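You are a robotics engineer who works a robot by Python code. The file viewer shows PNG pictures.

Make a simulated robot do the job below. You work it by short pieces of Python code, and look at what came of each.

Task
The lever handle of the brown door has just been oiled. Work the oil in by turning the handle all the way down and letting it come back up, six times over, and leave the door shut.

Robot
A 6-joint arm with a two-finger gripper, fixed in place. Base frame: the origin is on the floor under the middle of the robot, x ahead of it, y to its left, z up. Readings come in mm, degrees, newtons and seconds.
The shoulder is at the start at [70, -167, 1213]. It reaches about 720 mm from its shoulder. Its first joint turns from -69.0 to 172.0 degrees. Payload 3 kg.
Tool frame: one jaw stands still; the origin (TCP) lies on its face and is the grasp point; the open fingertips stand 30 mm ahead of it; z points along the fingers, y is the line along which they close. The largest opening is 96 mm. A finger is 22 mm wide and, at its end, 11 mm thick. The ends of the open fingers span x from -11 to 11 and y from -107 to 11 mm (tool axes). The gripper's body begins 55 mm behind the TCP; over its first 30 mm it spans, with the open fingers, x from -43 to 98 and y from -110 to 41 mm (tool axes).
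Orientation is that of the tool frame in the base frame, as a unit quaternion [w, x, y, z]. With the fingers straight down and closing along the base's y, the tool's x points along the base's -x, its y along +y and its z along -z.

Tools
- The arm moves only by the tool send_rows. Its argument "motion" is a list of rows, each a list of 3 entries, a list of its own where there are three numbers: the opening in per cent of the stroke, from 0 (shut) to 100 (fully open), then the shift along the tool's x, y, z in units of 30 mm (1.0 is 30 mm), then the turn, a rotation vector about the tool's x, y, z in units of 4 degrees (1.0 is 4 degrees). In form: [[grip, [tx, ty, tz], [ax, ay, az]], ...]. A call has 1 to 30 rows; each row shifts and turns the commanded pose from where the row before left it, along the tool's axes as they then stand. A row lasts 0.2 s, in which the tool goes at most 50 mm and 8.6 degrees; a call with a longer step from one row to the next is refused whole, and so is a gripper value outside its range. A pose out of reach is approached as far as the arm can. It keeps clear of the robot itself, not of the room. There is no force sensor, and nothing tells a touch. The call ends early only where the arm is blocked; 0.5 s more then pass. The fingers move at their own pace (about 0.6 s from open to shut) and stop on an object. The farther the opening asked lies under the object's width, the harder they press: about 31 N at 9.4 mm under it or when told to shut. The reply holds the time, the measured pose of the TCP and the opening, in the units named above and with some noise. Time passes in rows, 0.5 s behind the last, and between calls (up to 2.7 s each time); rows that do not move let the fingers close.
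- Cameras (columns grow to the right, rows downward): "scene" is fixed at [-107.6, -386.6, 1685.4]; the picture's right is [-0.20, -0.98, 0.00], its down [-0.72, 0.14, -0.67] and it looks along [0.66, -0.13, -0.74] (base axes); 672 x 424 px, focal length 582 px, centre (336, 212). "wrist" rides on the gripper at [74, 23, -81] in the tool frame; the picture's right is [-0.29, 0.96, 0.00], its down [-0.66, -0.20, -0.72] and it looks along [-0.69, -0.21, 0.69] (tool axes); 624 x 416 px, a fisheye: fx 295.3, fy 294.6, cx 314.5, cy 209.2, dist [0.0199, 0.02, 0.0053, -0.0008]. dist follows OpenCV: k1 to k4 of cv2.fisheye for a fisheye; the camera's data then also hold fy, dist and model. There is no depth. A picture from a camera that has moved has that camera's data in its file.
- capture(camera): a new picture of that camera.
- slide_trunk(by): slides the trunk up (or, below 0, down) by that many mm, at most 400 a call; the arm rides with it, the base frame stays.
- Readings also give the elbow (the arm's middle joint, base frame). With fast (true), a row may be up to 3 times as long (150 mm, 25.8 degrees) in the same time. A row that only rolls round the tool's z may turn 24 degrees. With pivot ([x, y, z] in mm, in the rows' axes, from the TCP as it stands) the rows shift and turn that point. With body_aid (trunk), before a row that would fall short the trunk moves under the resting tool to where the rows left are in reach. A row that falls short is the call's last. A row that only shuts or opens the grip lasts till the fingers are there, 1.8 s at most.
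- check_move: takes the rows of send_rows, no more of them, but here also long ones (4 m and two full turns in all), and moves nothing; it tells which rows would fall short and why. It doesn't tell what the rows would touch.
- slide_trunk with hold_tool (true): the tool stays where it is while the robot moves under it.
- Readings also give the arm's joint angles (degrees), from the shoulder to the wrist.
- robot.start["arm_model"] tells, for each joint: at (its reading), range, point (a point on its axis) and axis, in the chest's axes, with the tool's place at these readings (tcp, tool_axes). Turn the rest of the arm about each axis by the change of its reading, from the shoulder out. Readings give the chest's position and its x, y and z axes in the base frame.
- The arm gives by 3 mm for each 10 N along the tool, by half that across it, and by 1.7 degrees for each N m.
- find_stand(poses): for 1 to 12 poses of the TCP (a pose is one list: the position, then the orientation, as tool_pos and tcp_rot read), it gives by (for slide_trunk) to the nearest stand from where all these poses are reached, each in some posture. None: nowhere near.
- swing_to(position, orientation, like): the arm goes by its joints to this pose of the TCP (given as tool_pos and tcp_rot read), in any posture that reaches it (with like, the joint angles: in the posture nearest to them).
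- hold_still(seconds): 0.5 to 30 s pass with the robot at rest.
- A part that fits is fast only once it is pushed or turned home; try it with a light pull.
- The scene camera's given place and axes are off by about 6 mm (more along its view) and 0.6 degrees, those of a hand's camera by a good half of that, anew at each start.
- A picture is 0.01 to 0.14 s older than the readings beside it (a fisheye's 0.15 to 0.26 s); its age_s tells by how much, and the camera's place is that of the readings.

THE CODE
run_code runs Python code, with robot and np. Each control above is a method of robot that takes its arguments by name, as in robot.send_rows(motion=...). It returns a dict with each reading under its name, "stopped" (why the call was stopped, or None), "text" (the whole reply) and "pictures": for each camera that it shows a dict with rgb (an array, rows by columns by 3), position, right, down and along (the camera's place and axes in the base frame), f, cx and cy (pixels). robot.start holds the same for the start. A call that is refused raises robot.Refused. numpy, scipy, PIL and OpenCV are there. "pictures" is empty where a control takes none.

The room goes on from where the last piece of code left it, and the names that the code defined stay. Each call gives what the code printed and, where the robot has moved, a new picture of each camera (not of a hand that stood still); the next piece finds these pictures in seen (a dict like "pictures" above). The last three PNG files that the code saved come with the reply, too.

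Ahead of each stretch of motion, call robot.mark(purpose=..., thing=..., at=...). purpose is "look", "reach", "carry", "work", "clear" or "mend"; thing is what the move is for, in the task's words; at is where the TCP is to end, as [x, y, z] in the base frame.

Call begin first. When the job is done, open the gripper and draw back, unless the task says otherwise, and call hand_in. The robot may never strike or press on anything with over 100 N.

Request:
begin()

```text
The code runs in /workdir/runs/start0.
time_s: 0.0
tool_pos: [436.4, -318.2, 1218.3]
tcp_rot: [0.001, 0.0, 1.0, 0.001]
gripper_width: 95.8
joint angles: [-19.8, 146.3, 0.0, 72.7, -31.7, 84.8, 170.4]
elbow: [172.2, -315.5, 1412.3]
trunk travel left (down, up): [-791.0, 149.0]
chest position: [0.4, -2.7, 1213.5]
chest axes: [[1.0, 0.0, -0.0006], [0.0, 1.0, 0.0023], [0.0006, -0.0023, 1.0]]
at 0 s; pictures: scene, wrist
```

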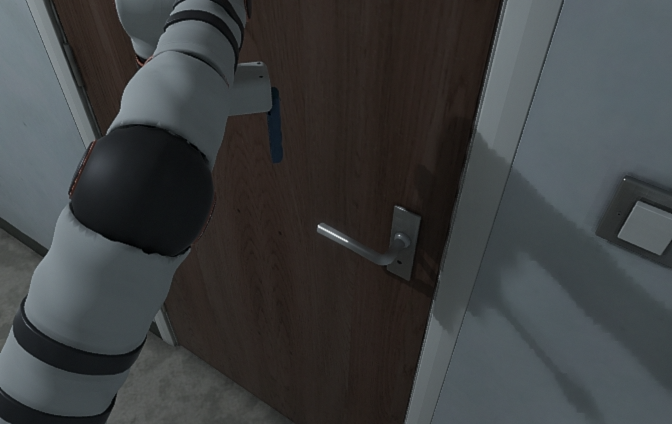

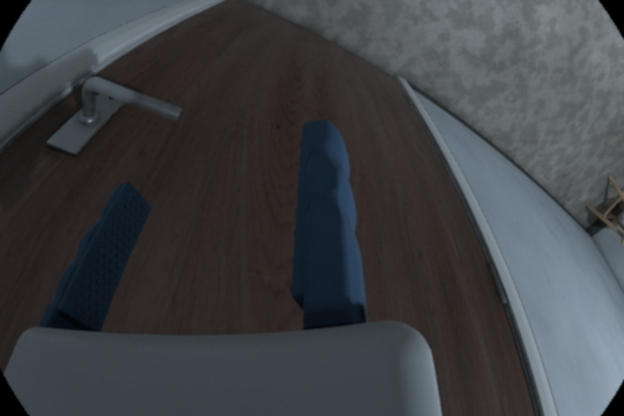

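```python
import numpy as np, cv2
from PIL import Image
s=robot.start
for k,v in s.items():
    if k!='pictures': print(k, v)
for c,p in s['pictures'].items():
    print(c,{k:v for k,v in p.items() if k!='rgb'})
sc=s['pictures']['scene']['rgb']; wr=s['pictures']['wrist']['rgb']
def crop(im,x0,y0,x1,y1,z,name,gain=1.8):
    c=im[y0:y1,x0:x1].astype(float)
    c=255*(np.clip(c*gain/255,0,1))**0.9
    c=cv2.resize(c.astype(np.uint8),None,fx=z,fy=z,interpolation=cv2.INTER_CUBIC)
    Image.fromarray(c).save(name)
crop(sc,300,190,450,300,8,'a.png')
crop(wr,30,55,200,170,7,'b.png',2.2)
crop(sc,0,0,672,424,2,'c.png')
```

```text
stopped None
text time_s: 0.0
tool_pos: [436.4, -318.2, 1218.3]
tcp_rot: [0.001, 0.0, 1.0, 0.001]
gripper_width: 95.8
joint angles: [-19.8, 146.3, 0.0, 72.7, -31.7, 84.8, 170.4]
elbow: [172.2, -315.5, 1412.3]
trunk travel left (down, up): [-791.0, 149.0]
chest position: [0.4, -2.7, 1213.5]
chest axes: [[1.0, 0.0, -0.0006], [0.0, 1.0, 0.0023], [0.0006, -0.0023, 1.0]]
time_s 0.0
tool_pos [436.4, -318.2, 1218.3]
tcp_rot [0.001, 0.0, 1.0, 0.001]
gripper_width 95.8
joint angles [-19.8, 146.3, 0.0, 72.7, -31.7, 84.8, 170.4]
elbow [172.2, -315.5, 1412.3]
trunk travel left (down, up) [-791.0, 149.0]
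chest position [0.4, -2.7, 1213.5]
chest axes [[1.0, 0.0, -0.0006], [0.0, 1.0, 0.0023], [0.0006, -0.0023, 1.0]]
arm_model {'at': [-19.77, 146.33, 0.0, 72.67, -31.66, 84.84, 170.45], 'range': [[-66.0, 170.0], [-23.0, 147.0], [0.0, 0.0], [2.0, 144.0], [-164.0, 164.0], [-115.0, 115.0], [-172.0, 172.0]], 'point': [[69.2, -99.8, 0.3], [69.2, -164.1, 0.4], [91.3, -207.7, 62.2], [168.9, -309.2, 197.1], [250.8, -337.6, 213.1], [434.9, -310.8, 197.1], [434.9, -311.0, 142.1]], 'axis': [[0.0, -1.0, 0.0023], [-0.9413, 0.0008, 0.3377], [0.0, 0.0, 0.0], [0.1872, 0.8334, 0.5199], [0.9822, -0.1654, -0.0886], [0.1657, 0.9862, -0.0033], [0.0008, -0.0035, -1.0]], 'slides': [False, False, False, False, False, False, False], 'tcp': [435.0, -311.5, 7.1], 'tool_axes': [[-1.0, -0.0002, -0.0008], [-0.0002, 1.0, -0.0035], [0.0008, -0.0035, -1.0]]}
scene {'position': array([-107.6, -386.6, 1685.4]), 'right': array([-0.1965, -0.9805,  0.    ]), 'down': array([-0.7238,  0.145 , -0.6746]), 'along': array([ 0.6615, -0.1325, -0.7381]), 'f': 582.5, 'cx': 336.0, 'cy': 212.0, 'age_s': 0.04}
wrist {'position': array([ 362.2, -295.3, 1299.6]), 'right': array([2.918e-01, 9.565e-01, 7.000e-04]), 'down': array([ 0.6607, -0.2021,  0.7229]), 'along': array([ 0.6917, -0.2105, -0.6909]), 'f': 295.3, 'cx': 314.5, 'cy': 209.2, 'fy': 294.6, 'dist': array([ 0.0199,  0.02  ,  0.0053, -0.0008]), 'model': 'fisheye', 'age_s': 0.162}
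at 0 s; pictures: a.png, b.png, c.png
```

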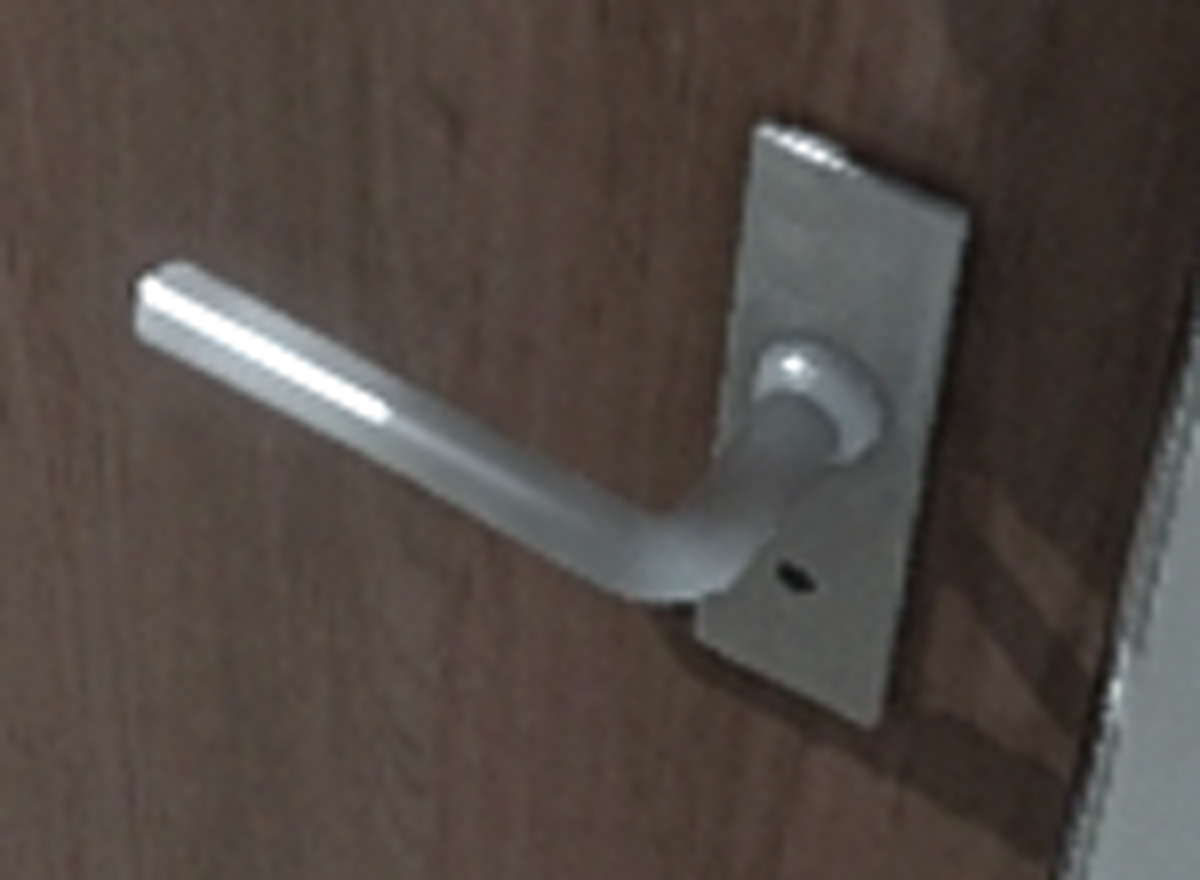

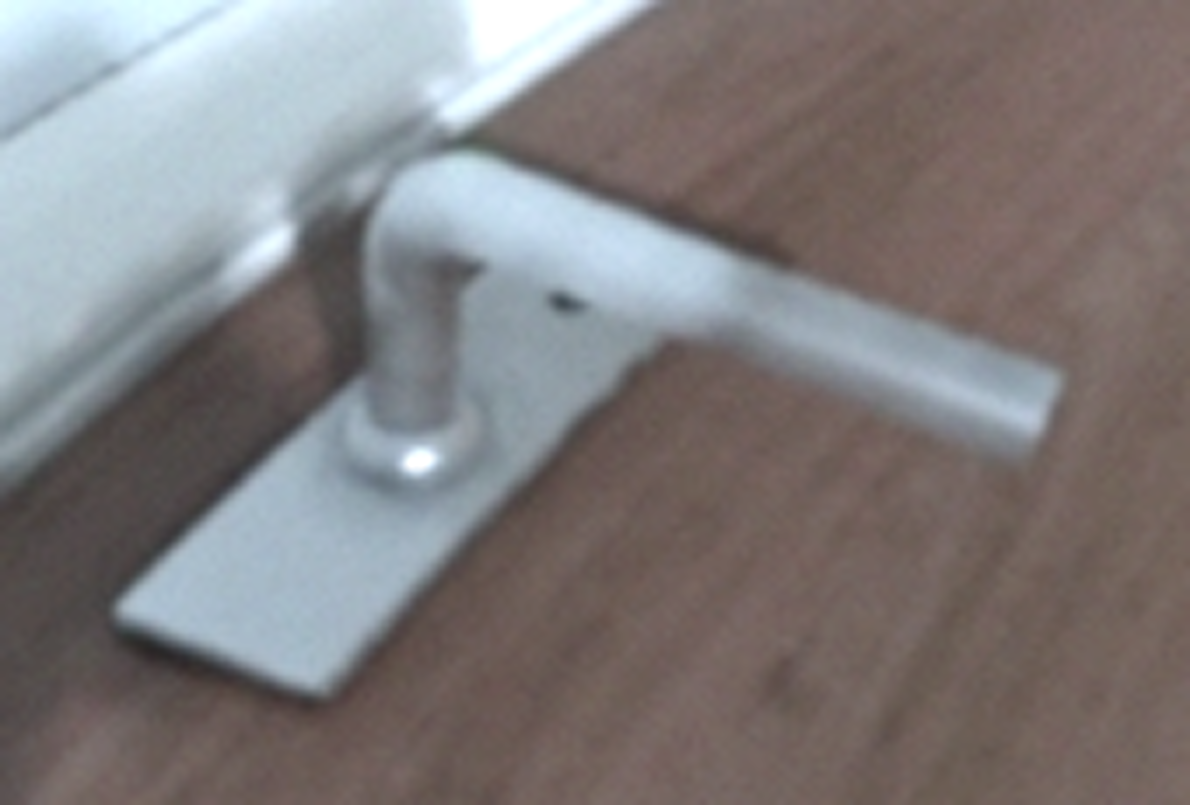

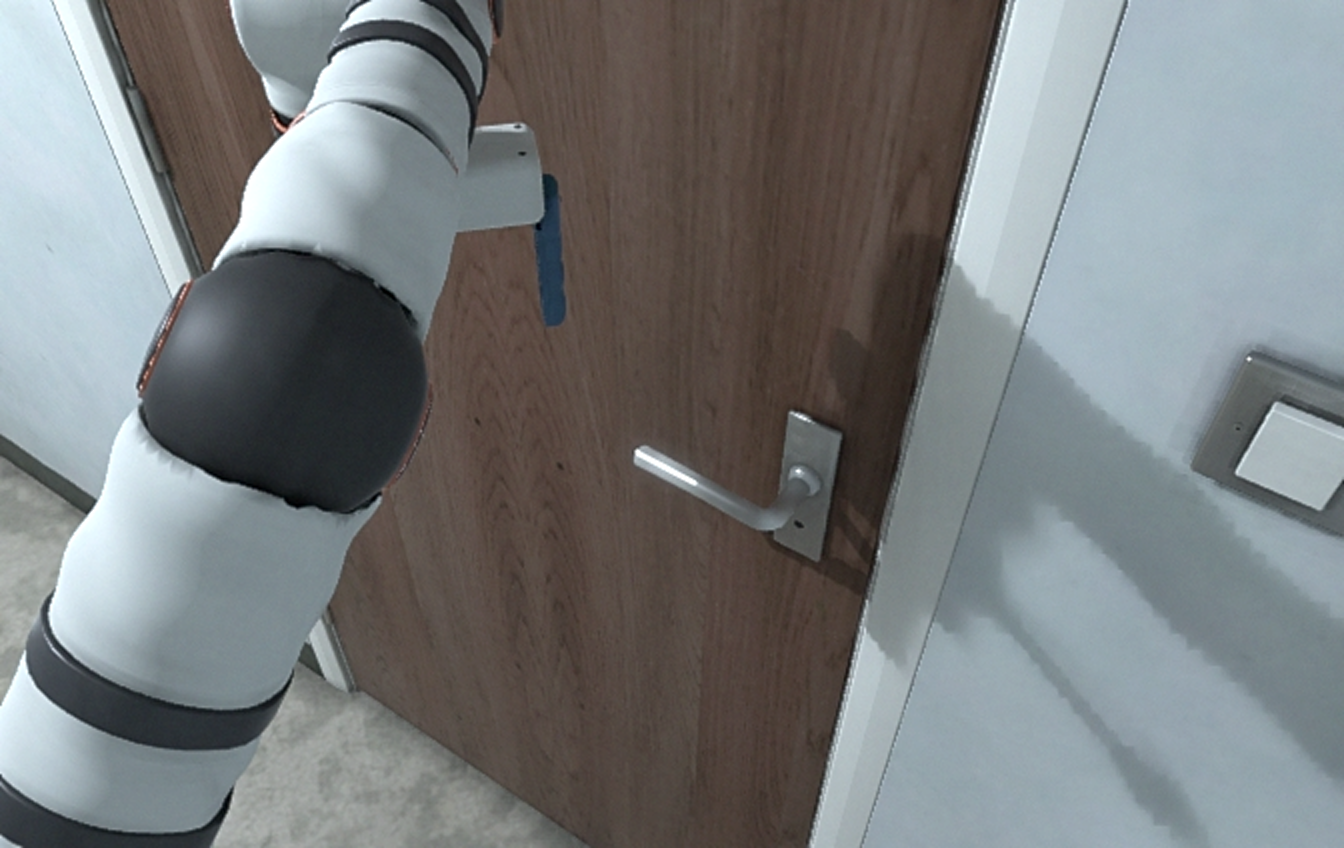

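```python
def ray(p,u,v):
    if p.get('model')=='fisheye':
        K=np.array([[p['f'],0,p['cx']],[0,p['fy'],p['cy']],[0,0,1.]])
        xd=(u-p['cx'])/p['f']; yd=(v-p['cy'])/p['fy']; td=np.hypot(xd,yd); t=td; k=p['dist']
        for i in range(30):
            t=td/(1+k[0]*t**2+k[1]*t**4+k[2]*t**6+k[3]*t**8)
        d=np.array([xd/td*np.sin(t),yd/td*np.sin(t),np.cos(t)])
    else:
        d=np.array([(u-p['cx'])/p['f'],(v-p['cy'])/p['f'],1])
    d=d[0]*np.array(p['right'])+d[1]*np.array(p['down'])+d[2]*np.array(p['along'])
    return np.array(p['position'],float),d/np.linalg.norm(d)
def proj(p,X):
    X=np.atleast_2d(X)-np.array(p['position'])
    x=X@p['right'];y=X@p['down'];z=X@p['along']
    if p.get('model')=='fisheye':
        r=np.hypot(x,y);t=np.arctan2(r,z);k=p['dist']
        td=t*(1+k[0]*t**2+k[1]*t**4+k[2]*t**6+k[3]*t**8)
        return np.c_[p['cx']+p['f']*td*x/r,p['cy']+p['fy']*td*y/r]
    return np.c_[p['cx']+p['f']*x/z,p['cy']+p['f']*y/z]
def tri(rs):
    A=np.zeros((3,3));b=np.zeros(3)
    for o,d in rs:
        M=np.eye(3)-np.outer(d,d);A+=M;b+=M@o
    X=np.linalg.solve(A,b)
    return X,[np.linalg.norm(np.cross(X-o,d)) for o,d in rs]
S0=s['pictures']['scene'];W0=s['pictures']['wrist']
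sa=lambda x,y:(300+(x+.5)/8-.5,190+(y+.5)/8-.5)
wb=lambda x,y:(30+(x+.5)/7-.5,55+(y+.5)/7-.5)
pts={'tip':((158,298),(1042,415)),'plateTL':((757,128),(328,695)),'plateTR':((965,215),(115,612)),'key':((797,578),(566,300)),'boss':((815,400),(413,430)),'bend':((670,560),(435,205))}
for k,(a,b) in pts.items():
    X,e=tri([ray(S0,*sa(*a)),ray(W0,*wb(*b))]);print(k,X.round(1),np.round(e,1))
def onz(p,u,v,z=0):
    o,d=ray(p,u,v);return o+d*(z-o[2])/d[2]
print(onz(S0,178,346),onz(S0,295,423))
for uv in [(399,78),(330,42),(245,2)]: print(onz(W0,*uv))
```

```text
tip [ 448.8 -471.9 1034.9] [2.2 2.2]
plateTL [ 421.1 -575.1 1088.9] [1.5 1.5]
plateTR [ 392.1 -603.7 1090.2] [2.4 2.4]
key [ 404.1 -586.6  979.5] [1.3 1.3]
boss [ 402.8 -584.9 1033. ] [2.1 2.1]
bend [ 373.1 -550.2 1033.1] [1.6 1.6]
[926.88903878 -71.86994656   0.        ] [ 601.14925377 -405.40630224    0.        ]
[936.09871716 -61.11577764   0.        ]
[ 692.45180995 -325.91924018    0.        ]
[ 411.09699708 -604.79599082    0.        ]
at 0 s; pictures: none, as the robot has not moved
```

```python
from scipy.spatial.transform import Rotation as Rot, Slerp
def q2R(q): return Rot.from_quat([q[1],q[2],q[3],q[0]]).as_matrix()
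def R2q(R):
    q=Rot.from_matrix(R).as_quat(); return [float(q[3]),float(q[0]),float(q[1]),float(q[2])]
def rows_from(poses,p0,R0,grips):
    rows=[];p,R=np.array(p0,float),R0
    if np.isscalar(grips): grips=[grips]*len(poses)
    for (p1,R1),g in zip(poses,grips):
        t=R.T@(p1-p)/30; a=np.degrees(Rot.from_matrix(R.T@R1).as_rotvec())/4
        rows.append([float(g),[float(x) for x in t],[float(x) for x in a]]);p,R=p1,R1
    return rows
am=s['arm_model']
def fk(j,chest=np.array(s['chest position']),axes=np.array(s['chest axes'])):
    R=np.eye(3);t=np.zeros(3);pts=[]
    for i in range(7):
        a=np.array(am['axis'][i]);c=np.array(am['point'][i])
        pts.append(R@c+t)
        if np.linalg.norm(a)<.5: continue
        Ri=Rot.from_rotvec(a/np.linalg.norm(a)*np.radians(j[i]-am['at'][i])).as_matrix()
        t=t+R@(c-Ri@c);R=R@Ri
    C=axes.T
    return chest+C@(R@np.array(am['tcp'])+t),C@R@np.array(am['tool_axes']).T,[chest+C@x for x in pts]
from scipy.optimize import least_squares
lo=np.array([r[0] for r in am['range']]);hi=np.array([r[1] for r in am['range']]);idx=[0,1,3,4,5,6]
def ik(p,R,j0,dz=0,bounded=False):
    def f(x):
        j=np.zeros(7);j[idx]=x;pp,RR,_=fk(j)
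        return np.r_[pp+[0,0,dz]-p,200*Rot.from_matrix(RR.T@R).as_rotvec()]
    r=least_squares(f,np.array(j0)[idx]);j=np.zeros(7);j[idx]=r.x;return j,np.linalg.norm(r.fun)
u=np.array([0.697,0.717,0]);u/=np.linalg.norm(u);n=np.array([-u[1],u[0],0]);Z=np.array([0,0,1.])
hub=np.array([402.8,-584.9,1033.5])+46*n
p0=np.array(s['tool_pos']);R0=q2R(s['tcp_rot'])
RA=np.c_[u,Z,-n];RB=np.c_[-u,-Z,-n]
def turn(p,R,a):
    Q=Rot.from_rotvec(-n*0+np.cross(u,-Z)*np.radians(a)).as_matrix()
    return hub+Q@(p-hub),Q@R
for nm,RG,sg in (('A',RA,1),('B',RB,-1)):
    pg=hub+85*u+sg*9*Z
    pp=pg+90*n
    sl=Slerp([0,1],Rot.from_matrix([R0,RG]))
    path=[(p0+(pp-p0)*t,sl(t).as_matrix()) for t in np.linspace(0,1,13)[1:]]+[(pg,RG)]+[turn(pg,RG,a) for a in (15,30,45,60)]
    j=np.array(s['joint angles'])
    print(nm,np.degrees(Rot.from_matrix(R0.T@RG).magnitude()))
    for p,R in path:
        j,e=ik(p,R,j);print(p.round(0),j.round(0),round(e,1),fk(j)[2][3].round(0))
    print(robot.check_move(motion=rows_from(path,p0,R0,100))['text'])
```

```text
A 147.94039514165095
[ 430. -327. 1204.] [-12. 136.   0.  81. -39.  76. 182.] 0.0 [ 137. -348. 1394.]
[ 424. -337. 1189.] [ -3. 124.   0.  89. -51.  70. 195.] 0.0 [ 105. -383. 1360.]
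[ 418. -346. 1174.] [ 12. 106.   0.  96. -71.  73. 212.] 0.0 [  82. -420. 1289.]
[ 412. -355. 1160.] [ 24.  90.   0.  99. -89.  82. 224.] 21.4 [  95. -429. 1224.]
[ 406. -364. 1145.] [ 21.  91.   0. 103. -95.  76. 238.] 48.9 [  93. -429. 1229.]
[ 400. -374. 1130.] [  16.   95.    0.  110. -106.   69.  261.] 71.4 [  90. -428. 1244.]
[ 394. -383. 1116.] [   0.  112.    0.  128. -133.   60.  314.] 82.0 [  97. -410. 1312.]
[ 388. -392. 1101.] [ -17.  126.    0.  138. -158.   71.  360.] 76.0 [ 141. -379. 1353.]
[ 382. -401. 1086.] [ -29.  127.    0.  140. -171.   85.  380.] 64.0 [ 170. -377. 1338.]
[ 377. -411. 1072.] [ -38.  125.    0.  138. -179.   95.  393.] 47.9 [ 185. -382. 1314.]
[ 371. -420. 1057.] [ -45.  122.    0.  136. -185.  102.  404.] 28.8 [ 188. -388. 1294.]
[ 365. -429. 1042.] [ -48.  120.    0.  133. -186.  106.  413.] 8.2 [ 187. -393. 1281.]
[ 429. -492. 1042.] [ -42.  114.    0.  115. -189.   82.  408.] 0.0 [ 161. -407. 1273.]
[ 429. -492. 1020.] [ -57.  129.    0.  110. -182.   87.  410.] 0.0 [ 222. -372. 1280.]
[ 424. -497.  999.] [ -65.  133.    0.  106. -180.   88.  402.] 0.0 [ 245. -358. 1264.]
[ 416. -505.  980.] [ -71.  135.    0.  102. -179.   89.  392.] 0.0 [ 254. -353. 1247.]
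[ 405. -517.  964.] [ -76.  134.    0.   99. -181.   89.  380.] 0.0 [ 254. -355. 1232.]
would fall short: row 1, 2, 3, 4, 5, 6, 7, 8, 9, 10, 11, 12, 13, 14, 15, 16, 17 (row 1: joint 6 at its end (1 is at the shoulder); short by 14.0 mm and 9.0 degrees; another posture of the arm reaches the last pose; with body_aid the robot looks for a place from which the rows are in reach)
B 98.76972497707483
[ 430. -327. 1202.] [-16. 145.   0.  80. -41.  78. 172.] 0.0 [ 156. -319. 1411.]
[ 424. -337. 1186.] [-13. 143.   0.  88. -51.  72. 176.] 0.0 [ 143. -325. 1412.]
[ 418. -346. 1170.] [-10. 141.   0.  95. -62.  67. 182.] 0.0 [ 133. -330. 1411.]
[ 412. -355. 1154.] [ -9. 140.   0. 103. -74.  64. 189.] 0.0 [ 127. -337. 1407.]
[ 406. -364. 1138.] [ -8. 138.   0. 110. -88.  63. 197.] 0.0 [ 124. -343. 1403.]
[ 400. -374. 1121.] [  -9.  136.    0.  117. -102.   63.  206.] 0.0 [ 125. -349. 1396.]
[ 394. -383. 1105.] [ -11.  134.    0.  123. -117.   67.  215.] 0.0 [ 131. -356. 1386.]
[ 388. -392. 1089.] [ -15.  130.    0.  129. -132.   74.  222.] 0.0 [ 139. -369. 1368.]
[ 382. -401. 1073.] [ -18.  119.    0.  134. -149.   85.  221.] 0.9 [ 135. -396. 1326.]
[ 377. -411. 1057.] [ -30.  121.    0.  135. -162.   91.  229.] 3.0 [ 162. -391. 1319.]
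[ 371. -420. 1041.] [ -41.  121.    0.  134. -175.   98.  234.] 3.1 [ 180. -391. 1298.]
[ 365. -429. 1024.] [ -52.  119.    0.  132. -189.  105.  234.] 0.8 [ 186. -397. 1271.]
[ 429. -492. 1024.] [ -55.  127.    0.  111. -183.   86.  243.] 0.0 [ 215. -376. 1282.]
[ 425. -496. 1003.] [ -64.  133.    0.  107. -180.   88.  236.] 0.0 [ 242. -360. 1268.]
[ 418. -503.  983.] [ -70.  135.    0.  103. -179.   89.  226.] 0.0 [ 253. -353. 1250.]
[ 407. -514.  967.] [ -75.  134.    0.  100. -180.   89.  214.] 0.0 [ 254. -354. 1234.]
[ 394. -528.  955.] [ -78.  133.    0.   98. -183.   89.  201.] 0.0 [ 249. -360. 1222.]
would fall short: row 2, 3, 4, 5, 6, 7, 8, 9, 10, 11, 12, 13, 14, 15, 16, 17 (row 2: joint 2, 6 at its end (1 is at the shoulder); short by 18.0 mm and 7.0 degrees; another posture of the arm reaches the last pose; with body_aid the robot looks for a place from which the rows are in reach)
at 0 s; pictures: scene, wrist
```

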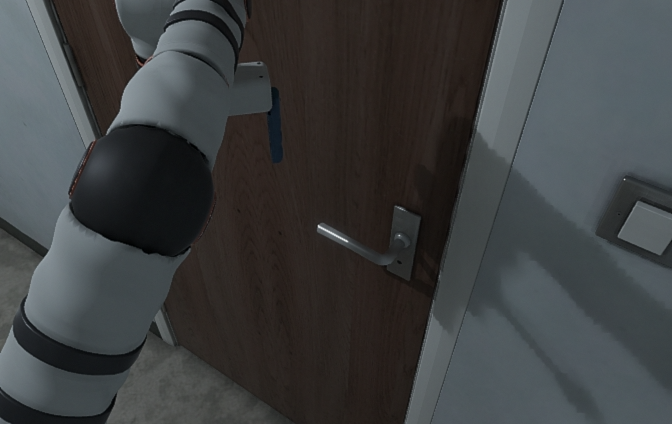

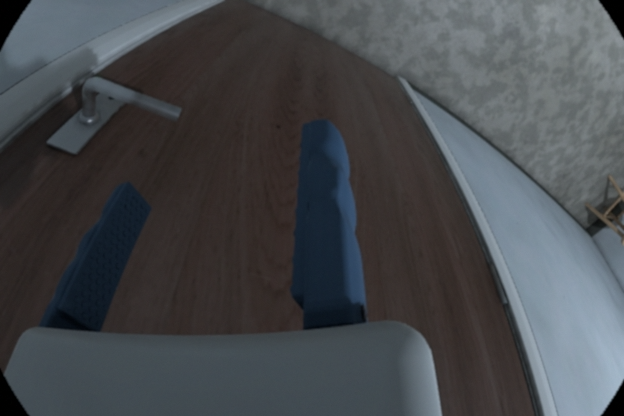

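```python
def wrap(j): 
    j=j.copy(); j[[4,6]]=(j[[4,6]]+180)%360-180; return j
for nm,RG,sg,j00 in (('A',RA,1,[-42,114,0,115,-9,-82,-132]),('B',RB,-1,[-55,127,0,111,-3,-86,63])):
  for dz in (0,-100,-200,-300,-400):
    pg=hub+88*u+sg*9*Z
    j=np.array(j00,float);print(nm,dz)
    for p,R in [(pg+80*n,RG),(pg,RG)]+[turn(pg,RG,a) for a in (25,50)]:
        j,e=ik(p,R,j,dz);print('   ',j.round(0),round(e,1),(fk(j)[2][3]+[0,0,dz]).round(0))
  pg=hub+88*u+sg*9*Z
  print(robot.find_stand(poses=[list(map(float,p))+R2q(R) for p,R in [(pg+80*n,RG),(pg,RG)]+[turn(pg,RG,a) for a in (25,50)]])['text'])
```

```text
A 0
    [ -46.   73.    0.  120.  -45.  -82. -147.] 7.9 [  34. -418. 1142.]
    [ -47.   90.    0.  105.  -33.  -73. -133.] 0.0 [  88. -429. 1193.]
    [ -64.  106.    0.  101.  -26.  -82. -139.] 0.0 [ 147. -419. 1220.]
    [ -75.  111.    0.   95.  -23.  -84. -153.] 0.0 [ 168. -412. 1212.]
A -100
    [ -23.   64.    0.  131.  -35.  -88. -178.] 38.9 [  51. -404.  998.]
    [ -18.   73.    0.  113.  -27.  -72. -169.] 28.5 [  72. -418. 1032.]
    [ -27.   75.    0.  109.  -33.  -70. -183.] 21.7 [  64. -420. 1040.]
    [ -35.   77.    0.  104.  -38.  -69. -196.] 22.1 [  59. -423. 1050.]
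A -200
    [   9.   57.    0.  137.  -20.  -97. -211.] 42.4 [ 120. -386.  876.]
    [   8.   70.    0.  118.  -10.  -79. -197.] 34.5 [ 109. -413.  927.]
    [  -2.   71.    0.  116.  -17.  -77. -211.] 38.6 [  94. -415.  926.]
    [ -12.   73.    0.  113.  -23.  -76. -225.] 49.7 [  81. -417.  931.]
A -300
    [  38.   59.    0.  134.   -1. -104. -228.] 21.7 [ 175. -391.  823.]
    [  31.   71.    0.  117.    6.  -82. -216.] 13.4 [ 138. -414.  853.]
    [  23.   70.    0.  118.    0.  -82. -235.] 27.2 [ 130. -414.  842.]
    [  16.   70.    0.  117.   -4.  -82. -254.] 47.3 [ 121. -414.  837.]
A -400
    [  37.  104.    0.  128.   36.  -84. -201.] 0.0 [  52. -421.  882.]
    [  21.  113.    0.  111.   35.  -64. -194.] 0.0 [  58. -409.  918.]
    [  28.   94.    0.  115.   23.  -73. -230.] 0.0 [  86. -429.  841.]
    [  38.   72.    0.  114.   12.  -83. -272.] 16.7 [ 141. -417.  768.]
by: 100.0
B 0
    [-50.  76.   0. 118. -45. -81.  38.] 0.0 [  39. -422. 1152.]
    [-57. 100.   0. 103. -29. -78.  58.] 0.0 [ 122. -426. 1215.]
    [-70. 109.   0.  98. -24. -83.  47.] 0.0 [ 160. -415. 1218.]
    [-78. 111.   0.  93. -24. -84.  30.] 0.0 [ 169. -411. 1207.]
B -100
    [-28.  66.   0. 129. -38. -87.   9.] 35.2 [  44. -407. 1008.]
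    [-22.  74.   0. 111. -30. -71.  16.] 24.4 [  68. -419. 1036.]
    [-31.  76.   0. 107. -35. -69.   3.] 21.0 [  61. -422. 1045.]
    [-38.  78.   0. 102. -40. -69. -10.] 24.7 [  58. -424. 1054.]
B -200
    [  3.  57.   0. 137. -23. -96. -26.] 43.7 [ 106. -388.  874.]
    [  3.  70.   0. 118. -14. -78. -12.] 35.5 [ 102. -414.  926.]
    [ -7.  72.   0. 115. -20. -76. -26.] 43.0 [  87. -416.  928.]
    [-16.  74.   0. 111. -26. -76. -40.] 56.9 [  76. -419.  935.]
B -300
    [  34.   58.    0.  135.   -4. -103.  -46.] 27.0 [ 170. -389.  812.]
    [ 27.  70.   0. 118.   3. -82. -34.] 19.0 [ 134. -414.  847.]
    [ 20.  70.   0. 118.  -2. -82. -52.] 35.9 [ 126. -414.  838.]
    [ 14.  71.   0. 116.  -6. -83. -71.] 58.3 [ 117. -415.  836.]
B -400
    [  67.   40.    0.  122.   -6. -106.  -77.] 0.0 [ 264. -337.  760.]
    [ 65.  44.   0. 106.  -3. -88. -73.] 0.0 [ 253. -349.  759.]
    [ 40.  72.   0. 115.  13. -81. -69.] 2.9 [ 142. -417.  770.]
    [ 38.  72.   0. 114.  11. -84. -92.] 29.1 [ 140. -417.  768.]
by: 0.0
at 0 s; pictures: scene, wrist
```

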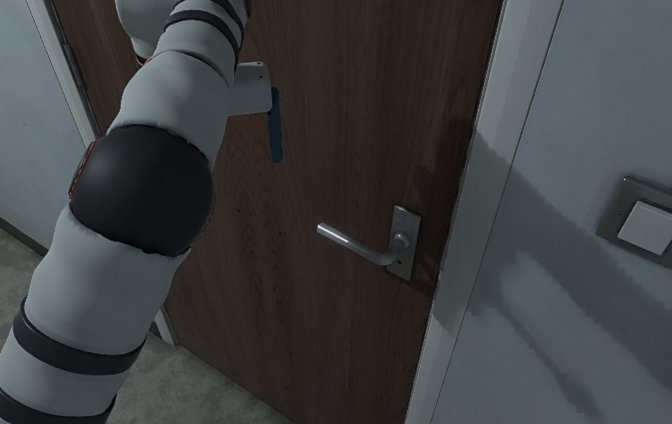

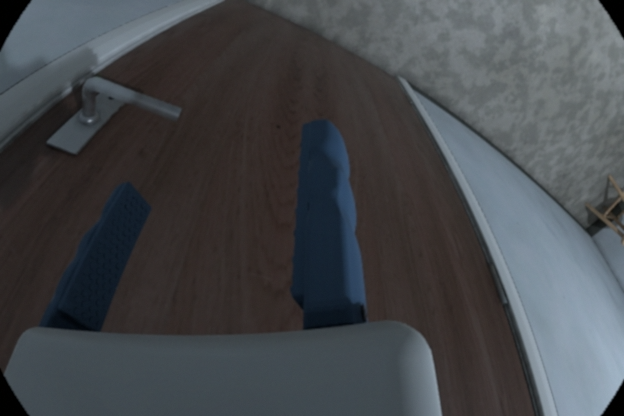

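```python
rng=np.random.default_rng(0)
# quick fk
AX=np.array([np.array(a)/max(np.linalg.norm(a),1e-9) for a in am['axis']]);PT=np.array(am['point']);AT=np.array(am['at'])
def rod(a,t):
    K=np.array([[0,-a[2],a[1]],[a[2],0,-a[0]],[-a[1],a[0],0]]);return np.eye(3)+np.sin(t)*K+(1-np.cos(t))*K@K
CH=np.array(s['chest position']);CA=np.array(s['chest axes']).T
U_,_,V_=np.linalg.svd(np.array(am['tool_axes']).T);TA=U_@V_
def fkj(j,dz=0):
    R=CA.copy();t=CH+[0,0,dz];ps=[];ax=[]
    for i in idx:
        ps.append(R@PT[i]+t);ax.append(R@AX[i])
        Ri=rod(AX[i],np.radians(j[i]-AT[i]));t=t+R@(PT[i]-Ri@PT[i]);R=R@Ri
    p=R@np.array(am['tcp'])+t;ps=np.array(ps);ax=np.array(ax)
    J=np.r_[np.cross(ax,p-ps).T,200*ax.T]
    return p,R@TA,J,ps
def ik2(p,R,j0,dz=0,it=40):
    j=np.array(j0,float)
    for k in range(it):
        pp,RR,J,ps=fkj(j,dz)
        e=np.r_[p-pp,200*Rot.from_matrix(R@RR.T).as_rotvec()]
        if np.linalg.norm(e)<.05:break
        d=J.T@np.linalg.solve(J@J.T+25*np.eye(6),e);m=np.abs(d).max()
        if m>.4:d*=.4/m
        j[idx]+=np.degrees(d)
    return j,np.linalg.norm(e),np.linalg.svd(J)[1][-1]
def grasp(nm,tilt,yaw=0,r=88):
    RG=RA if nm=='A' else RB
    Q=rod(Z,np.radians(yaw))@rod(u,np.radians(tilt))
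    R=Q@RG
    return hub+r*u+9*R[:,1],R
print(grasp('A',20)[1][:,2])
js=np.array(s['joint angles'])
res=[]
for nm in 'AB':
  for tilt in (0,15,30):
    pg,RG=grasp(nm,tilt)
    for dz in (140,70,0,-100,-200,-300,-400):
        sols=[]
        for k in range(14):
            j0=lo+(hi-lo)*rng.random(7)
            j,e,sv=ik2(pg,RG,j0,dz)
            j=(j+180)%360-180
            if e<.5 and (j>=lo-1e-6).all() and (j<=hi+1e-6).all() and not any(np.abs(j-x).max()<3 for x in sols): sols.append(j)
        for j in sols:
            ok=True;mm=1e9;ms=1e9;out=[]
            for seq in ([(pg-RG[:,2]*d,RG) for d in (30,60)],[turn(pg,RG,a) for a in (10,20,30,40,50)]):
                jj=j
                for p,R in seq:
                    jj,e,sv=ik2(p,R,jj,dz);ok&=e<.5;mm=min(mm,(jj-lo)[idx].min(),(hi-jj)[idx].min());ms=min(ms,sv)
            if ok and mm>0: print(nm,tilt,dz,j[idx].round(0),jj[idx].round(0),'margin',round(mm),'sv',round(ms),'dist',np.abs(j-js).max().round(),np.abs(j-js).sum().round())
```

```text
[ 0.67379397 -0.65499916 -0.34202014]
A 0 140 [-14.  44.  96. 124.  49.  13.] [ -9.  32.  77. 100.  41. -19.] margin 35 sv 42 dist 157.0 480.0
A 0 140 [ -12.   36.   71.  -86.  -41. -136.] [  -5.   33.   48. -111.  -41. -160.] margin 12 sv 47 dist 306.0 607.0
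A 0 70 [-20.  63. 109. 142.  62.  13.] [-18.  48.  96. 125.  50. -31.] margin 22 sv 44 dist 174.0 475.0
A 15 140 [-16.  57. 100. 156.  51.   1.] [ -6.  36.  82. 128.  50. -42.] margin 8 sv 54 dist 188.0 511.0
A 15 -400 [ 13. 138.  77. -90.  51. -47.] [  17.  129.   96. -122.   64.  -71.] margin 6 sv 56 dist 218.0 356.0
A 15 -400 [  87.   31.   88.  -13. -101.   92.] [ 60.  44. 105. -11. -97.  61.] margin 4 sv 46 dist 186.0 520.0
A 15 -400 [ 16. 131. 103.  66. -58. 161.] [ 19. 105. 115.  33. -82. 116.] margin 10 sv 40 dist 143.0 332.0
A 30 -300 [ 13. 128.  83. -92.  60. -47.] [   2.  130.   98. -122.   74.  -56.] margin 15 sv 56 dist 217.0 364.0
A 30 -400 [  4. 142.  60. -67.  61. -65.] [   3.  142.   82. -104.   68.  -72.] margin 1 sv 64 dist 236.0 335.0
B 0 140 [-10.  34.  66. -92. -40.  49.] [  -4.   33.   43. -115.  -42.   26.] margin 41 sv 45 dist 125.0 436.0
B 0 70 [-17.  42.  84. -70. -44.  31.] [-16.  40.  67. -89. -41.   4.] margin 38 sv 52 dist 139.0 426.0
B 0 0 [-24.  57.  99. -50. -55.  23.] [-26.  52.  86. -66. -48. -10.] margin 25 sv 12 dist 147.0 426.0
B 15 140 [-14.  36.  80. -57. -36.  17.] [ -5.  29.  54. -84. -41.  -7.] margin 39 sv 47 dist 154.0 424.0
B 15 70 [-20.  47.  97. -38. -48.   7.] [-13.  35.  76. -62. -47. -27.] margin 30 sv 24 dist 164.0 426.0
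B 15 -400 [ 19. 126. 107.  61. -62. -18.] [ 28.  90. 116.  24. -89. -76.] margin 18 sv 23 dist 188.0 522.0
B 15 -400 [ 16. 135.  82. -96.  52. 137.] [  25.  119.  100. -129.   71.  104.] margin 8 sv 32 dist 64.0 186.0
B 15 -400 [  82.   34.   93.  -10. -103.  -85.] [  51.   55.  110.   -2.  -98. -109.] margin 2 sv 25 dist 255.0 700.0
B 30 140 [-14.  39.  92. -21. -46. -13.] [  0.  24.  59. -60. -50. -33.] margin 34 sv 40 dist 183.0 457.0
B 30 -300 [ 17. 124.  88. -98.  63. 136.] [   9.  121.  103. -129.   80.  120.] margin 19 sv 34 dist 66.0 196.0
B 30 -400 [  8. 140.  67. -72.  61. 119.] [   8.  138.   87. -109.   71.  109.] margin 2 sv 67 dist 51.0 155.0
at 0 s; pictures: none, as the robot has not moved
```

```python
out=[]
for nm,jg in (('A',[13,128,0,83,-92,60,-47]),('B',[17,124,0,88,-98,63,136])):
  for tilt in (0,10,20,30,40):
    for yaw in (-30,-15,0,15):
      pg,RG=grasp(nm,tilt,yaw)
      j=np.array(jg,float)
      for dz in (-400,-350,-300,-250,-200,-150,-100,-50,0):
        j,e,sv=ik2(pg,RG,j,dz)
        if e>.5: continue
        ok=True;mm=1e9;ms=1e9
        for seq in ([(pg-RG[:,2]*d,RG) for d in (0,35,70)],[turn(pg,RG,a) for a in (10,20,30,40,50)]):
            jj=j
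            for p,R in seq:
                jj,e,sv=ik2(p,R,jj,dz);ok&=e<.5;mm=min(mm,(jj-lo)[idx].min(),(hi-jj)[idx].min());ms=min(ms,sv)
        if ok and mm>6 and ms>25: print(nm,'tilt',tilt,'yaw',yaw,'dz',dz,j[idx].round(0),jj[idx].round(0),'margin',round(mm),'sv',round(ms))
for j,dz in (([-17,42,0,84,-70,-44,31],70),([-16,40,0,67,-89,-41,4],70)):
    p,R,J,ps=fkj(np.array(j,float),dz);print(ps.round(0),((ps-hub)@n+50).round(0))
```

```text
A tilt 10 yaw 0 dz -400 [ 16. 137.  82. -99.  49. -40.] [  24.  120.  100. -130.   65.  -75.] margin 7 sv 35
A tilt 10 yaw 15 dz -400 [ 24. 124.  80. -89.  44. -65.] [  28.  117.   90. -110.   62.  -99.] margin 23 sv 42
A tilt 20 yaw -15 dz -250 [   5.  131.   97. -116.   66.  -10.] [  -9.  125.  110. -148.   86.  -27.] margin 7 sv 30
A tilt 20 yaw -15 dz -200 [   4.  124.  103. -126.   70.   -4.] [ -20.  127.  110. -151.   87.  -16.] margin 13 sv 32
A tilt 20 yaw 0 dz -350 [ 15. 132.  83. -95.  55. -44.] [  14.  125.  100. -127.   71.  -65.] margin 11 sv 43
A tilt 20 yaw 15 dz -400 [ 16. 130.  70. -72.  50. -76.] [ 15. 130.  83. -99.  62. -95.] margin 15 sv 57
A tilt 20 yaw 15 dz -350 [ 24. 119.  81. -89.  52. -67.] [  21.  118.   93. -113.   68.  -89.] margin 26 sv 42
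A tilt 30 yaw -15 dz -250 [   4.  133.   88. -101.   65.  -22.] [ -16.  137.  101. -130.   82.  -26.] margin 7 sv 61
A tilt 30 yaw -15 dz -200 [   3.  126.   95. -111.   67.  -14.] [ -25.  136.  102. -133.   82.  -16.] margin 10 sv 54
A tilt 30 yaw -15 dz -150 [   1.  118.  100. -121.   69.   -8.] [ -36.  139.  101. -134.   81.   -6.] margin 8 sv 33
A tilt 30 yaw 0 dz -350 [  9. 136.  73. -79.  59. -56.] [   3.  136.   91. -113.   71.  -64.] margin 6 sv 65
A tilt 30 yaw 0 dz -300 [ 13. 128.  83. -92.  60. -47.] [   2.  130.   98. -122.   74.  -56.] margin 15 sv 56
A tilt 30 yaw 0 dz -250 [  18.  117.   92. -106.   65.  -41.] [  -1.  123.  103. -130.   77.  -50.] margin 23 sv 38
A tilt 30 yaw 15 dz -400 [  8. 135.  59. -58.  59. -85.] [  6. 138.  75. -90.  67. -95.] margin 8 sv 57
A tilt 30 yaw 15 dz -350 [ 15. 127.  71. -72.  57. -76.] [   8.  131.   85. -101.   68.  -87.] margin 15 sv 59
A tilt 30 yaw 15 dz -300 [ 23. 116.  81. -88.  60. -69.] [  10.  122.   93. -112.   71.  -80.] margin 24 sv 45
A tilt 40 yaw -15 dz -200 [  0. 128.  86. -96.  67. -25.] [ -27.  141.   93. -119.   79.  -22.] margin 6 sv 63
A tilt 40 yaw 0 dz -300 [  6. 132.  72. -76.  64. -57.] [  -7.  138.   88. -108.   75.  -58.] margin 9 sv 64
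A tilt 40 yaw 0 dz -250 [  9. 124.  81. -88.  64. -50.] [ -11.  134.   93. -114.   75.  -50.] margin 13 sv 59
A tilt 40 yaw 0 dz -200 [  14.  113.   89. -102.   68.  -44.] [ -17.  132.   96. -119.   74.  -41.] margin 15 sv 35
A tilt 40 yaw 15 dz -350 [  5. 133.  60. -58.  65. -85.] [ -2. 139.  76. -91.  72. -88.] margin 8 sv 58
A tilt 40 yaw 15 dz -300 [ 11. 125.  71. -71.  62. -77.] [ -2. 133.  84. -99.  72. -80.] margin 14 sv 58
A tilt 40 yaw 15 dz -250 [ 18. 113.  80. -86.  65. -70.] [  -3.  127.   90. -107.   72.  -72.] margin 20 sv 43
B tilt 20 yaw 15 dz -400 [ 21. 126.  76. -79.  51. 108.] [  22.  124.   87. -105.   66.   84.] margin 20 sv 56
B tilt 30 yaw -15 dz -250 [   5.  131.   93. -105.   67.  162.] [ -13.  131.  105. -135.   86.  154.] margin 8 sv 46
B tilt 30 yaw 0 dz -350 [ 12. 133.  78. -84.  60. 129.] [   8.  131.   96. -118.   75.  116.] margin 8 sv 59
B tilt 30 yaw 0 dz -300 [ 17. 124.  88. -98.  63. 136.] [   9.  121.  103. -129.   80.  120.] margin 18 sv 34
B tilt 30 yaw 15 dz -400 [ 13. 132.  66. -64.  59.  99.] [ 11. 134.  80. -95.  69.  86.] margin 11 sv 60
B tilt 30 yaw 15 dz -350 [ 20. 123.  77. -79.  59. 108.] [  14.  125.   89. -107.   73.   93.] margin 21 sv 57
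B tilt 40 yaw -15 dz -250 [  2. 132.  84. -90.  68. 151.] [ -18.  138.   96. -120.   83.  151.] margin 7 sv 69
B tilt 40 yaw -15 dz -200 [   2.  125.   91. -100.   68.  158.] [ -26.  138.   97. -122.   82.  160.] margin 9 sv 59
B tilt 40 yaw 0 dz -300 [ 10. 129.  78. -82.  66. 127.] [  -2.  134.   93. -112.   78.  122.] margin 12 sv 65
B tilt 40 yaw 0 dz -250 [ 14. 120.  87. -94.  68. 134.] [  -6.  129.   98. -119.   80.  130.] margin 18 sv 52
B tilt 40 yaw 15 dz -350 [ 10. 130.  67. -64.  65. 100.] [  3. 135.  81. -96.  75.  93.] margin 12 sv 60
B tilt 40 yaw 15 dz -300 [ 17. 120.  77. -78.  65. 107.] [   4.  128.   89. -105.   76.  100.] margin 19 sv 55
[[  70. -103. 1284.]
 [  70. -167. 1283.]
 [  39. -342. 1089.]
 [ 108. -367. 1040.]
 [ 294. -358. 1023.]
 [ 333. -396. 1023.]] [579. 534. 434. 368. 240. 185.]
[[  70. -103. 1284.]
 [  70. -167. 1283.]
 [  41. -336. 1083.]
 [  92. -373. 1022.]
 [ 267. -385.  958.]
 [ 307. -423.  958.]] [579. 534. 437. 375. 241. 186.]
at 0 s; pictures: none, as the robot has not moved
```

```python
HP=np.array([[x,y,z] for x in(-11,11) for y in(-107,11) for z in(30,)]+[[x,y,z] for x in(-43,98) for y in(-110,41) for z in(-55,-85)]+[[115,23,-100]],float)
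door0=hub-53*n
def clear(p,R):
    P=p+HP@R.T
    d=(P-door0)@n
    t=np.clip((P-hub)@u,0,115);dl=np.linalg.norm(P-(hub+t[:,None]*u),axis=1)
    return d.min().round(),dl.min().round()
for nm,dz,jg in (('B',0,[-24,57,0,99,-50,-55,23]),('B',70,[-17,42,0,84,-70,-44,31]),('B',140,[-10,34,0,66,-92,-40,49]),('A',140,[-14,44,0,96,124,49,13])):
    pg,RG=grasp(nm,0)
    j,e,sv=ik2(pg,RG,jg,dz)
    for d in (30,60,90): j,e,sv=ik2(pg+d*n,RG,j,dz)
    print(nm,dz,j.round(0),round(e,1),round(sv))
    for t in np.linspace(0,1,11):
        p,R,J,ps=fkj(js+(j-js)*t,dz);print('  ',p.round(0),R[:,2].round(2),clear(p,R),((ps-door0)@n).min().round())
```

```text
B 0 [-51.  74.   0. 119. -47. -82.  36.] 0.2 0
   [ 435. -314. 1219.] [-0. -0. -1.] (np.float64(65.0), np.float64(163.0)) 172.0
   [ 467. -327. 1165.] [ 0.16  0.06 -0.98] (np.float64(30.0), np.float64(111.0)) 151.0
   [ 491. -333. 1117.] [ 0.33  0.11 -0.94] (np.float64(11.0), np.float64(105.0)) 140.0
   [ 509. -336. 1078.] [ 0.49  0.15 -0.86] (np.float64(-7.0), np.float64(68.0)) 138.0
   [ 519. -338. 1048.] [ 0.64  0.15 -0.75] (np.float64(-15.0), np.float64(61.0)) 144.0
   [ 520. -343. 1028.] [ 0.78  0.11 -0.62] (np.float64(-16.0), np.float64(60.0)) 156.0
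   [ 513. -352. 1017.] [ 0.88  0.02 -0.48] (np.float64(-7.0), np.float64(53.0)) 174.0
   [ 495. -366. 1013.] [ 0.94 -0.11 -0.33] (np.float64(11.0), np.float64(49.0)) 195.0
   [ 465. -385. 1014.] [ 0.94 -0.29 -0.2 ] (np.float64(38.0), np.float64(69.0)) 220.0
   [ 423. -406. 1018.] [ 0.86 -0.5  -0.09] (np.float64(73.0), np.float64(52.0)) 247.0
   [ 367. -427. 1024.] [ 0.72 -0.7   0.  ] (np.float64(113.0), np.float64(63.0)) 278.0
B 70 [-33.  39.   0. 103. -72. -56.  28.] 0.0 72
   [ 435. -314. 1289.] [-0. -0. -1.] (np.float64(65.0), np.float64(231.0)) 172.0
   [ 459. -346. 1239.] [ 0.17  0.07 -0.98] (np.float64(22.0), np.float64(174.0)) 143.0
   [ 478. -369. 1191.] [ 0.33  0.12 -0.93] (np.float64(-4.0), np.float64(145.0)) 125.0
   [ 491. -384. 1147.] [ 0.5   0.15 -0.85] (np.float64(-28.0), np.float64(131.0)) 118.0
   [ 498. -394. 1110.] [ 0.65  0.15 -0.75] (np.float64(-39.0), np.float64(86.0)) 121.0
   [ 499. -401. 1080.] [ 0.78  0.1  -0.61] (np.float64(-41.0), np.float64(53.0)) 132.0
   [ 492. -407. 1058.] [ 0.88  0.01 -0.47] (np.float64(-30.0), np.float64(53.0)) 152.0
   [ 476. -412. 1043.] [ 0.94 -0.12 -0.32] (np.float64(-7.0), np.float64(66.0)) 177.0
   [ 451. -418. 1033.] [ 0.94 -0.3  -0.19] (np.float64(26.0), np.float64(48.0)) 207.0
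   [ 415. -424. 1028.] [ 0.86 -0.5  -0.08] (np.float64(67.0), np.float64(35.0)) 241.0
   [ 367. -427. 1024.] [ 0.72 -0.7  -0.  ] (np.float64(113.0), np.float64(63.0)) 278.0
B 140 [-26.  30.   0.  85. -89. -50.  42.] 0.0 65
   [ 435. -314. 1359.] [-0. -0. -1.] (np.float64(65.0), np.float64(300.0)) 172.0
   [ 460. -360. 1315.] [ 0.18  0.05 -0.98] (np.float64(15.0), np.float64(249.0)) 137.0
   [ 478. -398. 1269.] [ 0.36  0.07 -0.93] (np.float64(-22.0), np.float64(220.0)) 112.0
   [ 489. -429. 1223.] [ 0.52  0.07 -0.85] (np.float64(-56.0), np.float64(169.0)) 99.0
   [ 493. -451. 1179.] [ 0.67  0.03 -0.74] (np.float64(-74.0), np.float64(126.0)) 97.0
   [ 491. -465. 1139.] [ 0.78 -0.03 -0.62] (np.float64(-77.0), np.float64(67.0)) 106.0
   [ 480. -472. 1103.] [ 0.86 -0.13 -0.49] (np.float64(-65.0), np.float64(27.0)) 126.0
   [ 463. -471. 1073.] [ 0.9  -0.25 -0.35] (np.float64(-37.0), np.float64(33.0)) 154.0
   [ 438. -463. 1050.] [ 0.89 -0.39 -0.22] (np.float64(4.0), np.float64(14.0)) 190.0
   [ 405. -449. 1034.] [ 0.83 -0.55 -0.1 ] (np.float64(55.0), np.float64(23.0)) 232.0
   [ 367. -427. 1024.] [ 0.72 -0.7  -0.  ] (np.float64(113.0), np.float64(63.0)) 278.0
A 140 [-31.  42.   0. 115. 119.  61.  13.] 0.0 62
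   [ 435. -314. 1359.] [-0. -0. -1.] (np.float64(65.0), np.float64(300.0)) 172.0
   [ 434. -279. 1340.] [ 0.02  0.42 -0.91] (np.float64(65.0), np.float64(258.0)) 145.0
   [ 436. -258. 1344.] [ 0.09  0.76 -0.65] (np.float64(70.0), np.float64(260.0)) 123.0
   [ 442. -259. 1360.] [ 0.19  0.94 -0.28] (np.float64(67.0), np.float64(233.0)) 108.0
   [ 449. -286. 1374.] [0.33 0.94 0.11] (np.float64(51.0), np.float64(219.0)) 104.0
   [ 453. -333. 1371.] [0.48 0.75 0.45] (np.float64(28.0), np.float64(207.0)) 113.0
   [ 451. -388. 1342.] [0.62 0.43 0.66] (np.float64(9.0), np.float64(179.0)) 129.0
   [ 440. -437. 1287.] [0.71 0.05 0.7 ] (np.float64(-12.0), np.float64(131.0)) 148.0
   [ 420. -465. 1211.] [ 0.76 -0.31  0.58] (np.float64(-10.0), np.float64(45.0)) 180.0
   [ 394. -463. 1124.] [ 0.75 -0.57  0.32] (np.float64(34.0), np.float64(16.0)) 225.0
   [ 367. -427. 1042.] [ 0.72 -0.7  -0.  ] (np.float64(113.0), np.float64(63.0)) 278.0
at 0 s; pictures: none, as the robot has not moved
```

```python
def approach(tilt,yaw,back=80,N=10,nm='B'):
    pg,RG=grasp(nm,tilt,yaw);pp=pg-RG[:,2]*back
    sl=Slerp([0,1],Rot.from_matrix([R0,RG]))
    return [(p0+(pp-p0)*t,sl(t).as_matrix()) for t in np.linspace(0,1,N+1)],pg,RG
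for tilt,yaw in ((30,0),(30,8),(25,8)):
    path,pg,RG=approach(tilt,yaw)
    print(tilt,yaw)
    jt=js.copy()
    dzs=np.arange(0,-451,-25)
    for k,(p,R) in enumerate(path):
        jt,e,sv=ik2(p,R,jt,-30*k)
        row={}
        for seq in ([d for d in dzs if d<=-30*k],[d for d in dzs[::-1] if d>-30*k]):
            j=jt.copy()
            for dz in seq:
                j,e,sv=ik2(p,R,j,dz);mm=min((j-lo)[idx].min(),(hi-j)[idx].min())
                row[dz]='%3d/%2d'%(mm,sv) if e<.5 and mm>-3 else '   .  '
        print(k,p.round(0),clear(p,R)[0],clear(p,R)[1],' '.join(row[d] for d in dzs))
```

```text
30 0
0 [ 436. -318. 1218.] 61.0 161.0   1/76   0/74  -2/70    .      .      .      .      .      .      .      .      .      .      .      .      .      .      .      .  
1 [ 431. -330. 1203.] 60.0 154.0   2/80   1/79   0/76  -2/73    .      .      .      .      .      .      .      .      .      .      .      .      .      .      .  
2 [ 425. -342. 1188.] 61.0 148.0   1/81   3/81   1/81   0/79  -2/76    .      .      .      .      .      .      .      .      .      .      .      .      .      .  
3 [ 419. -354. 1173.] 57.0 143.0   0/79   2/81   4/82   2/82   0/81  -2/79    .      .      .      .      .      .      .      .      .      .      .      .      .  
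4 [ 413. -366. 1157.] 50.0 138.0    .     0/78   2/81   5/83   3/83   0/83  -1/81    .      .      .      .      .      .      .      .      .      .      .      .  
5 [ 407. -378. 1142.] 46.0 123.0    .      .     0/74   3/78   7/81   4/83   2/84   0/83  -2/80    .      .      .      .      .      .      .      .      .      .  
6 [ 402. -390. 1127.] 43.0 106.0    .      .    -2/55   1/64   5/72   9/78   7/82   4/83   1/83  -1/82    .      .      .      .      .      .      .      .      .  
7 [ 396. -402. 1111.] 41.0 90.0    .      .     0/21   1/35   4/48   7/60  11/70  10/78   6/81   3/83   0/82  -2/80    .      .      .      .      .      .      .  
8 [ 390. -414. 1096.] 42.0 75.0    .      .      .      .      .    10/20  11/40  14/55  15/68  10/77   6/80   3/81   0/80  -2/77    .      .      .      .      .  
9 [ 384. -426. 1081.] 44.0 63.0    .      .      .      .      .      .      .      .    20/32  22/52  16/67  11/76   7/79   3/79   0/77  -2/74    .      .      .  
10 [ 378. -438. 1066.] 47.0 54.0    .      .      .      .      .      .      .      .      .      .    30/24  23/49  16/65  11/74   7/76   3/76   0/73  -2/69    .  
30 8
0 [ 436. -318. 1218.] 61.0 161.0   1/76   0/74  -2/70    .      .      .      .      .      .      .      .      .      .      .      .      .      .      .      .  
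1 [ 430. -331. 1203.] 60.0 154.0   2/80   1/79   0/77  -2/73    .      .      .      .      .      .      .      .      .      .      .      .      .      .      .  
2 [ 423. -344. 1188.] 60.0 147.0   2/80   4/81   2/81   0/79  -1/76    .      .      .      .      .      .      .      .      .      .      .      .      .      .  
3 [ 417. -357. 1173.] 55.0 142.0   0/77   3/80   6/81   3/82   1/81   0/79    .      .      .      .      .      .      .      .      .      .      .      .      .  
4 [ 410. -369. 1157.] 48.0 138.0  -1/69   2/74   5/78   8/81   5/82   3/82   0/81  -1/78    .      .      .      .      .      .      .      .      .      .      .  
5 [ 404. -382. 1142.] 43.0 121.0  -2/49   0/57   3/65   7/72  11/77   8/81   5/82   2/82   0/80  -2/76    .      .      .      .      .      .      .      .      .  
6 [ 398. -395. 1127.] 40.0 104.0    .     2/21   3/35   6/48  10/60  13/70  12/77   8/80   5/81   2/81   0/78    .      .      .      .      .      .      .      .  
7 [ 391. -408. 1111.] 40.0 89.0    .      .      .      .    13/17  14/39  17/55  17/67  12/75   8/79   5/80   1/79  -1/75    .      .      .      .      .      .  
8 [ 385. -421. 1096.] 41.0 75.0    .      .      .      .      .      .      .    24/29  24/50  18/65  13/74   9/77   5/78   1/76  -1/72    .      .      .      .  
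9 [ 378. -433. 1081.] 43.0 62.0    .      .      .      .      .      .      .      .      .    28/20  26/47  19/64  14/72   9/75   5/75   2/72   0/67    .      .  
10 [ 372. -446. 1066.] 46.0 52.0    .      .      .      .      .      .      .      .      .      .      .    27/13  28/46  20/63  14/70   9/72   5/71   2/67   0/61
25 8
0 [ 436. -318. 1218.] 61.0 161.0   1/76   0/74  -2/70    .      .      .      .      .      .      .      .      .      .      .      .      .      .      .      .  
1 [ 430. -331. 1202.] 61.0 154.0   2/80   1/79   0/77  -2/74    .      .      .      .      .      .      .      .      .      .      .      .      .      .      .  
2 [ 423. -343. 1186.] 62.0 148.0   1/80   3/81   2/81   0/80  -1/77    .      .      .      .      .      .      .      .      .      .      .      .      .      .  
3 [ 416. -356. 1171.] 56.0 143.0  -1/77   1/80   4/82   3/83   1/82   0/80    .      .      .      .      .      .      .      .      .      .      .      .      .  
4 [ 410. -369. 1155.] 50.0 138.0    .     0/73   2/77   6/80   5/83   3/83   0/82  -1/80    .      .      .      .      .      .      .      .      .      .      .  
5 [ 403. -381. 1139.] 46.0 119.0    .      .     0/61   3/70   7/76   8/80   5/83   2/83   0/82  -2/79    .      .      .      .      .      .      .      .      .  
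6 [ 396. -394. 1123.] 44.0 102.0    .     0/ 7   0/26   3/41   6/54   9/65  13/74   9/80   5/82   2/82   0/81  -2/77    .      .      .      .      .      .      .  
7 [ 390. -407. 1107.] 45.0 87.0    .      .      .      .      .    11/25  13/45  17/60  14/72  10/78   6/80   2/80   0/78    .      .      .      .      .      .  
8 [ 383. -419. 1091.] 48.0 73.0    .      .      .      .      .      .      .      .    23/35  21/55  15/69  11/76   6/78   3/78   0/75  -2/71    .      .      .  
9 [ 376. -432. 1075.] 51.0 61.0    .      .      .      .      .      .      .      .      .      .    32/25  24/50  17/66  12/74   7/75   4/74   0/72  -2/67    .  
10 [ 370. -445. 1059.] 55.0 52.0    .      .      .      .      .      .      .      .      .      .      .      .    30/14  27/47  19/64  13/71   8/72   5/70   1/67
at 0 s; pictures: none, as the robot has not moved
```

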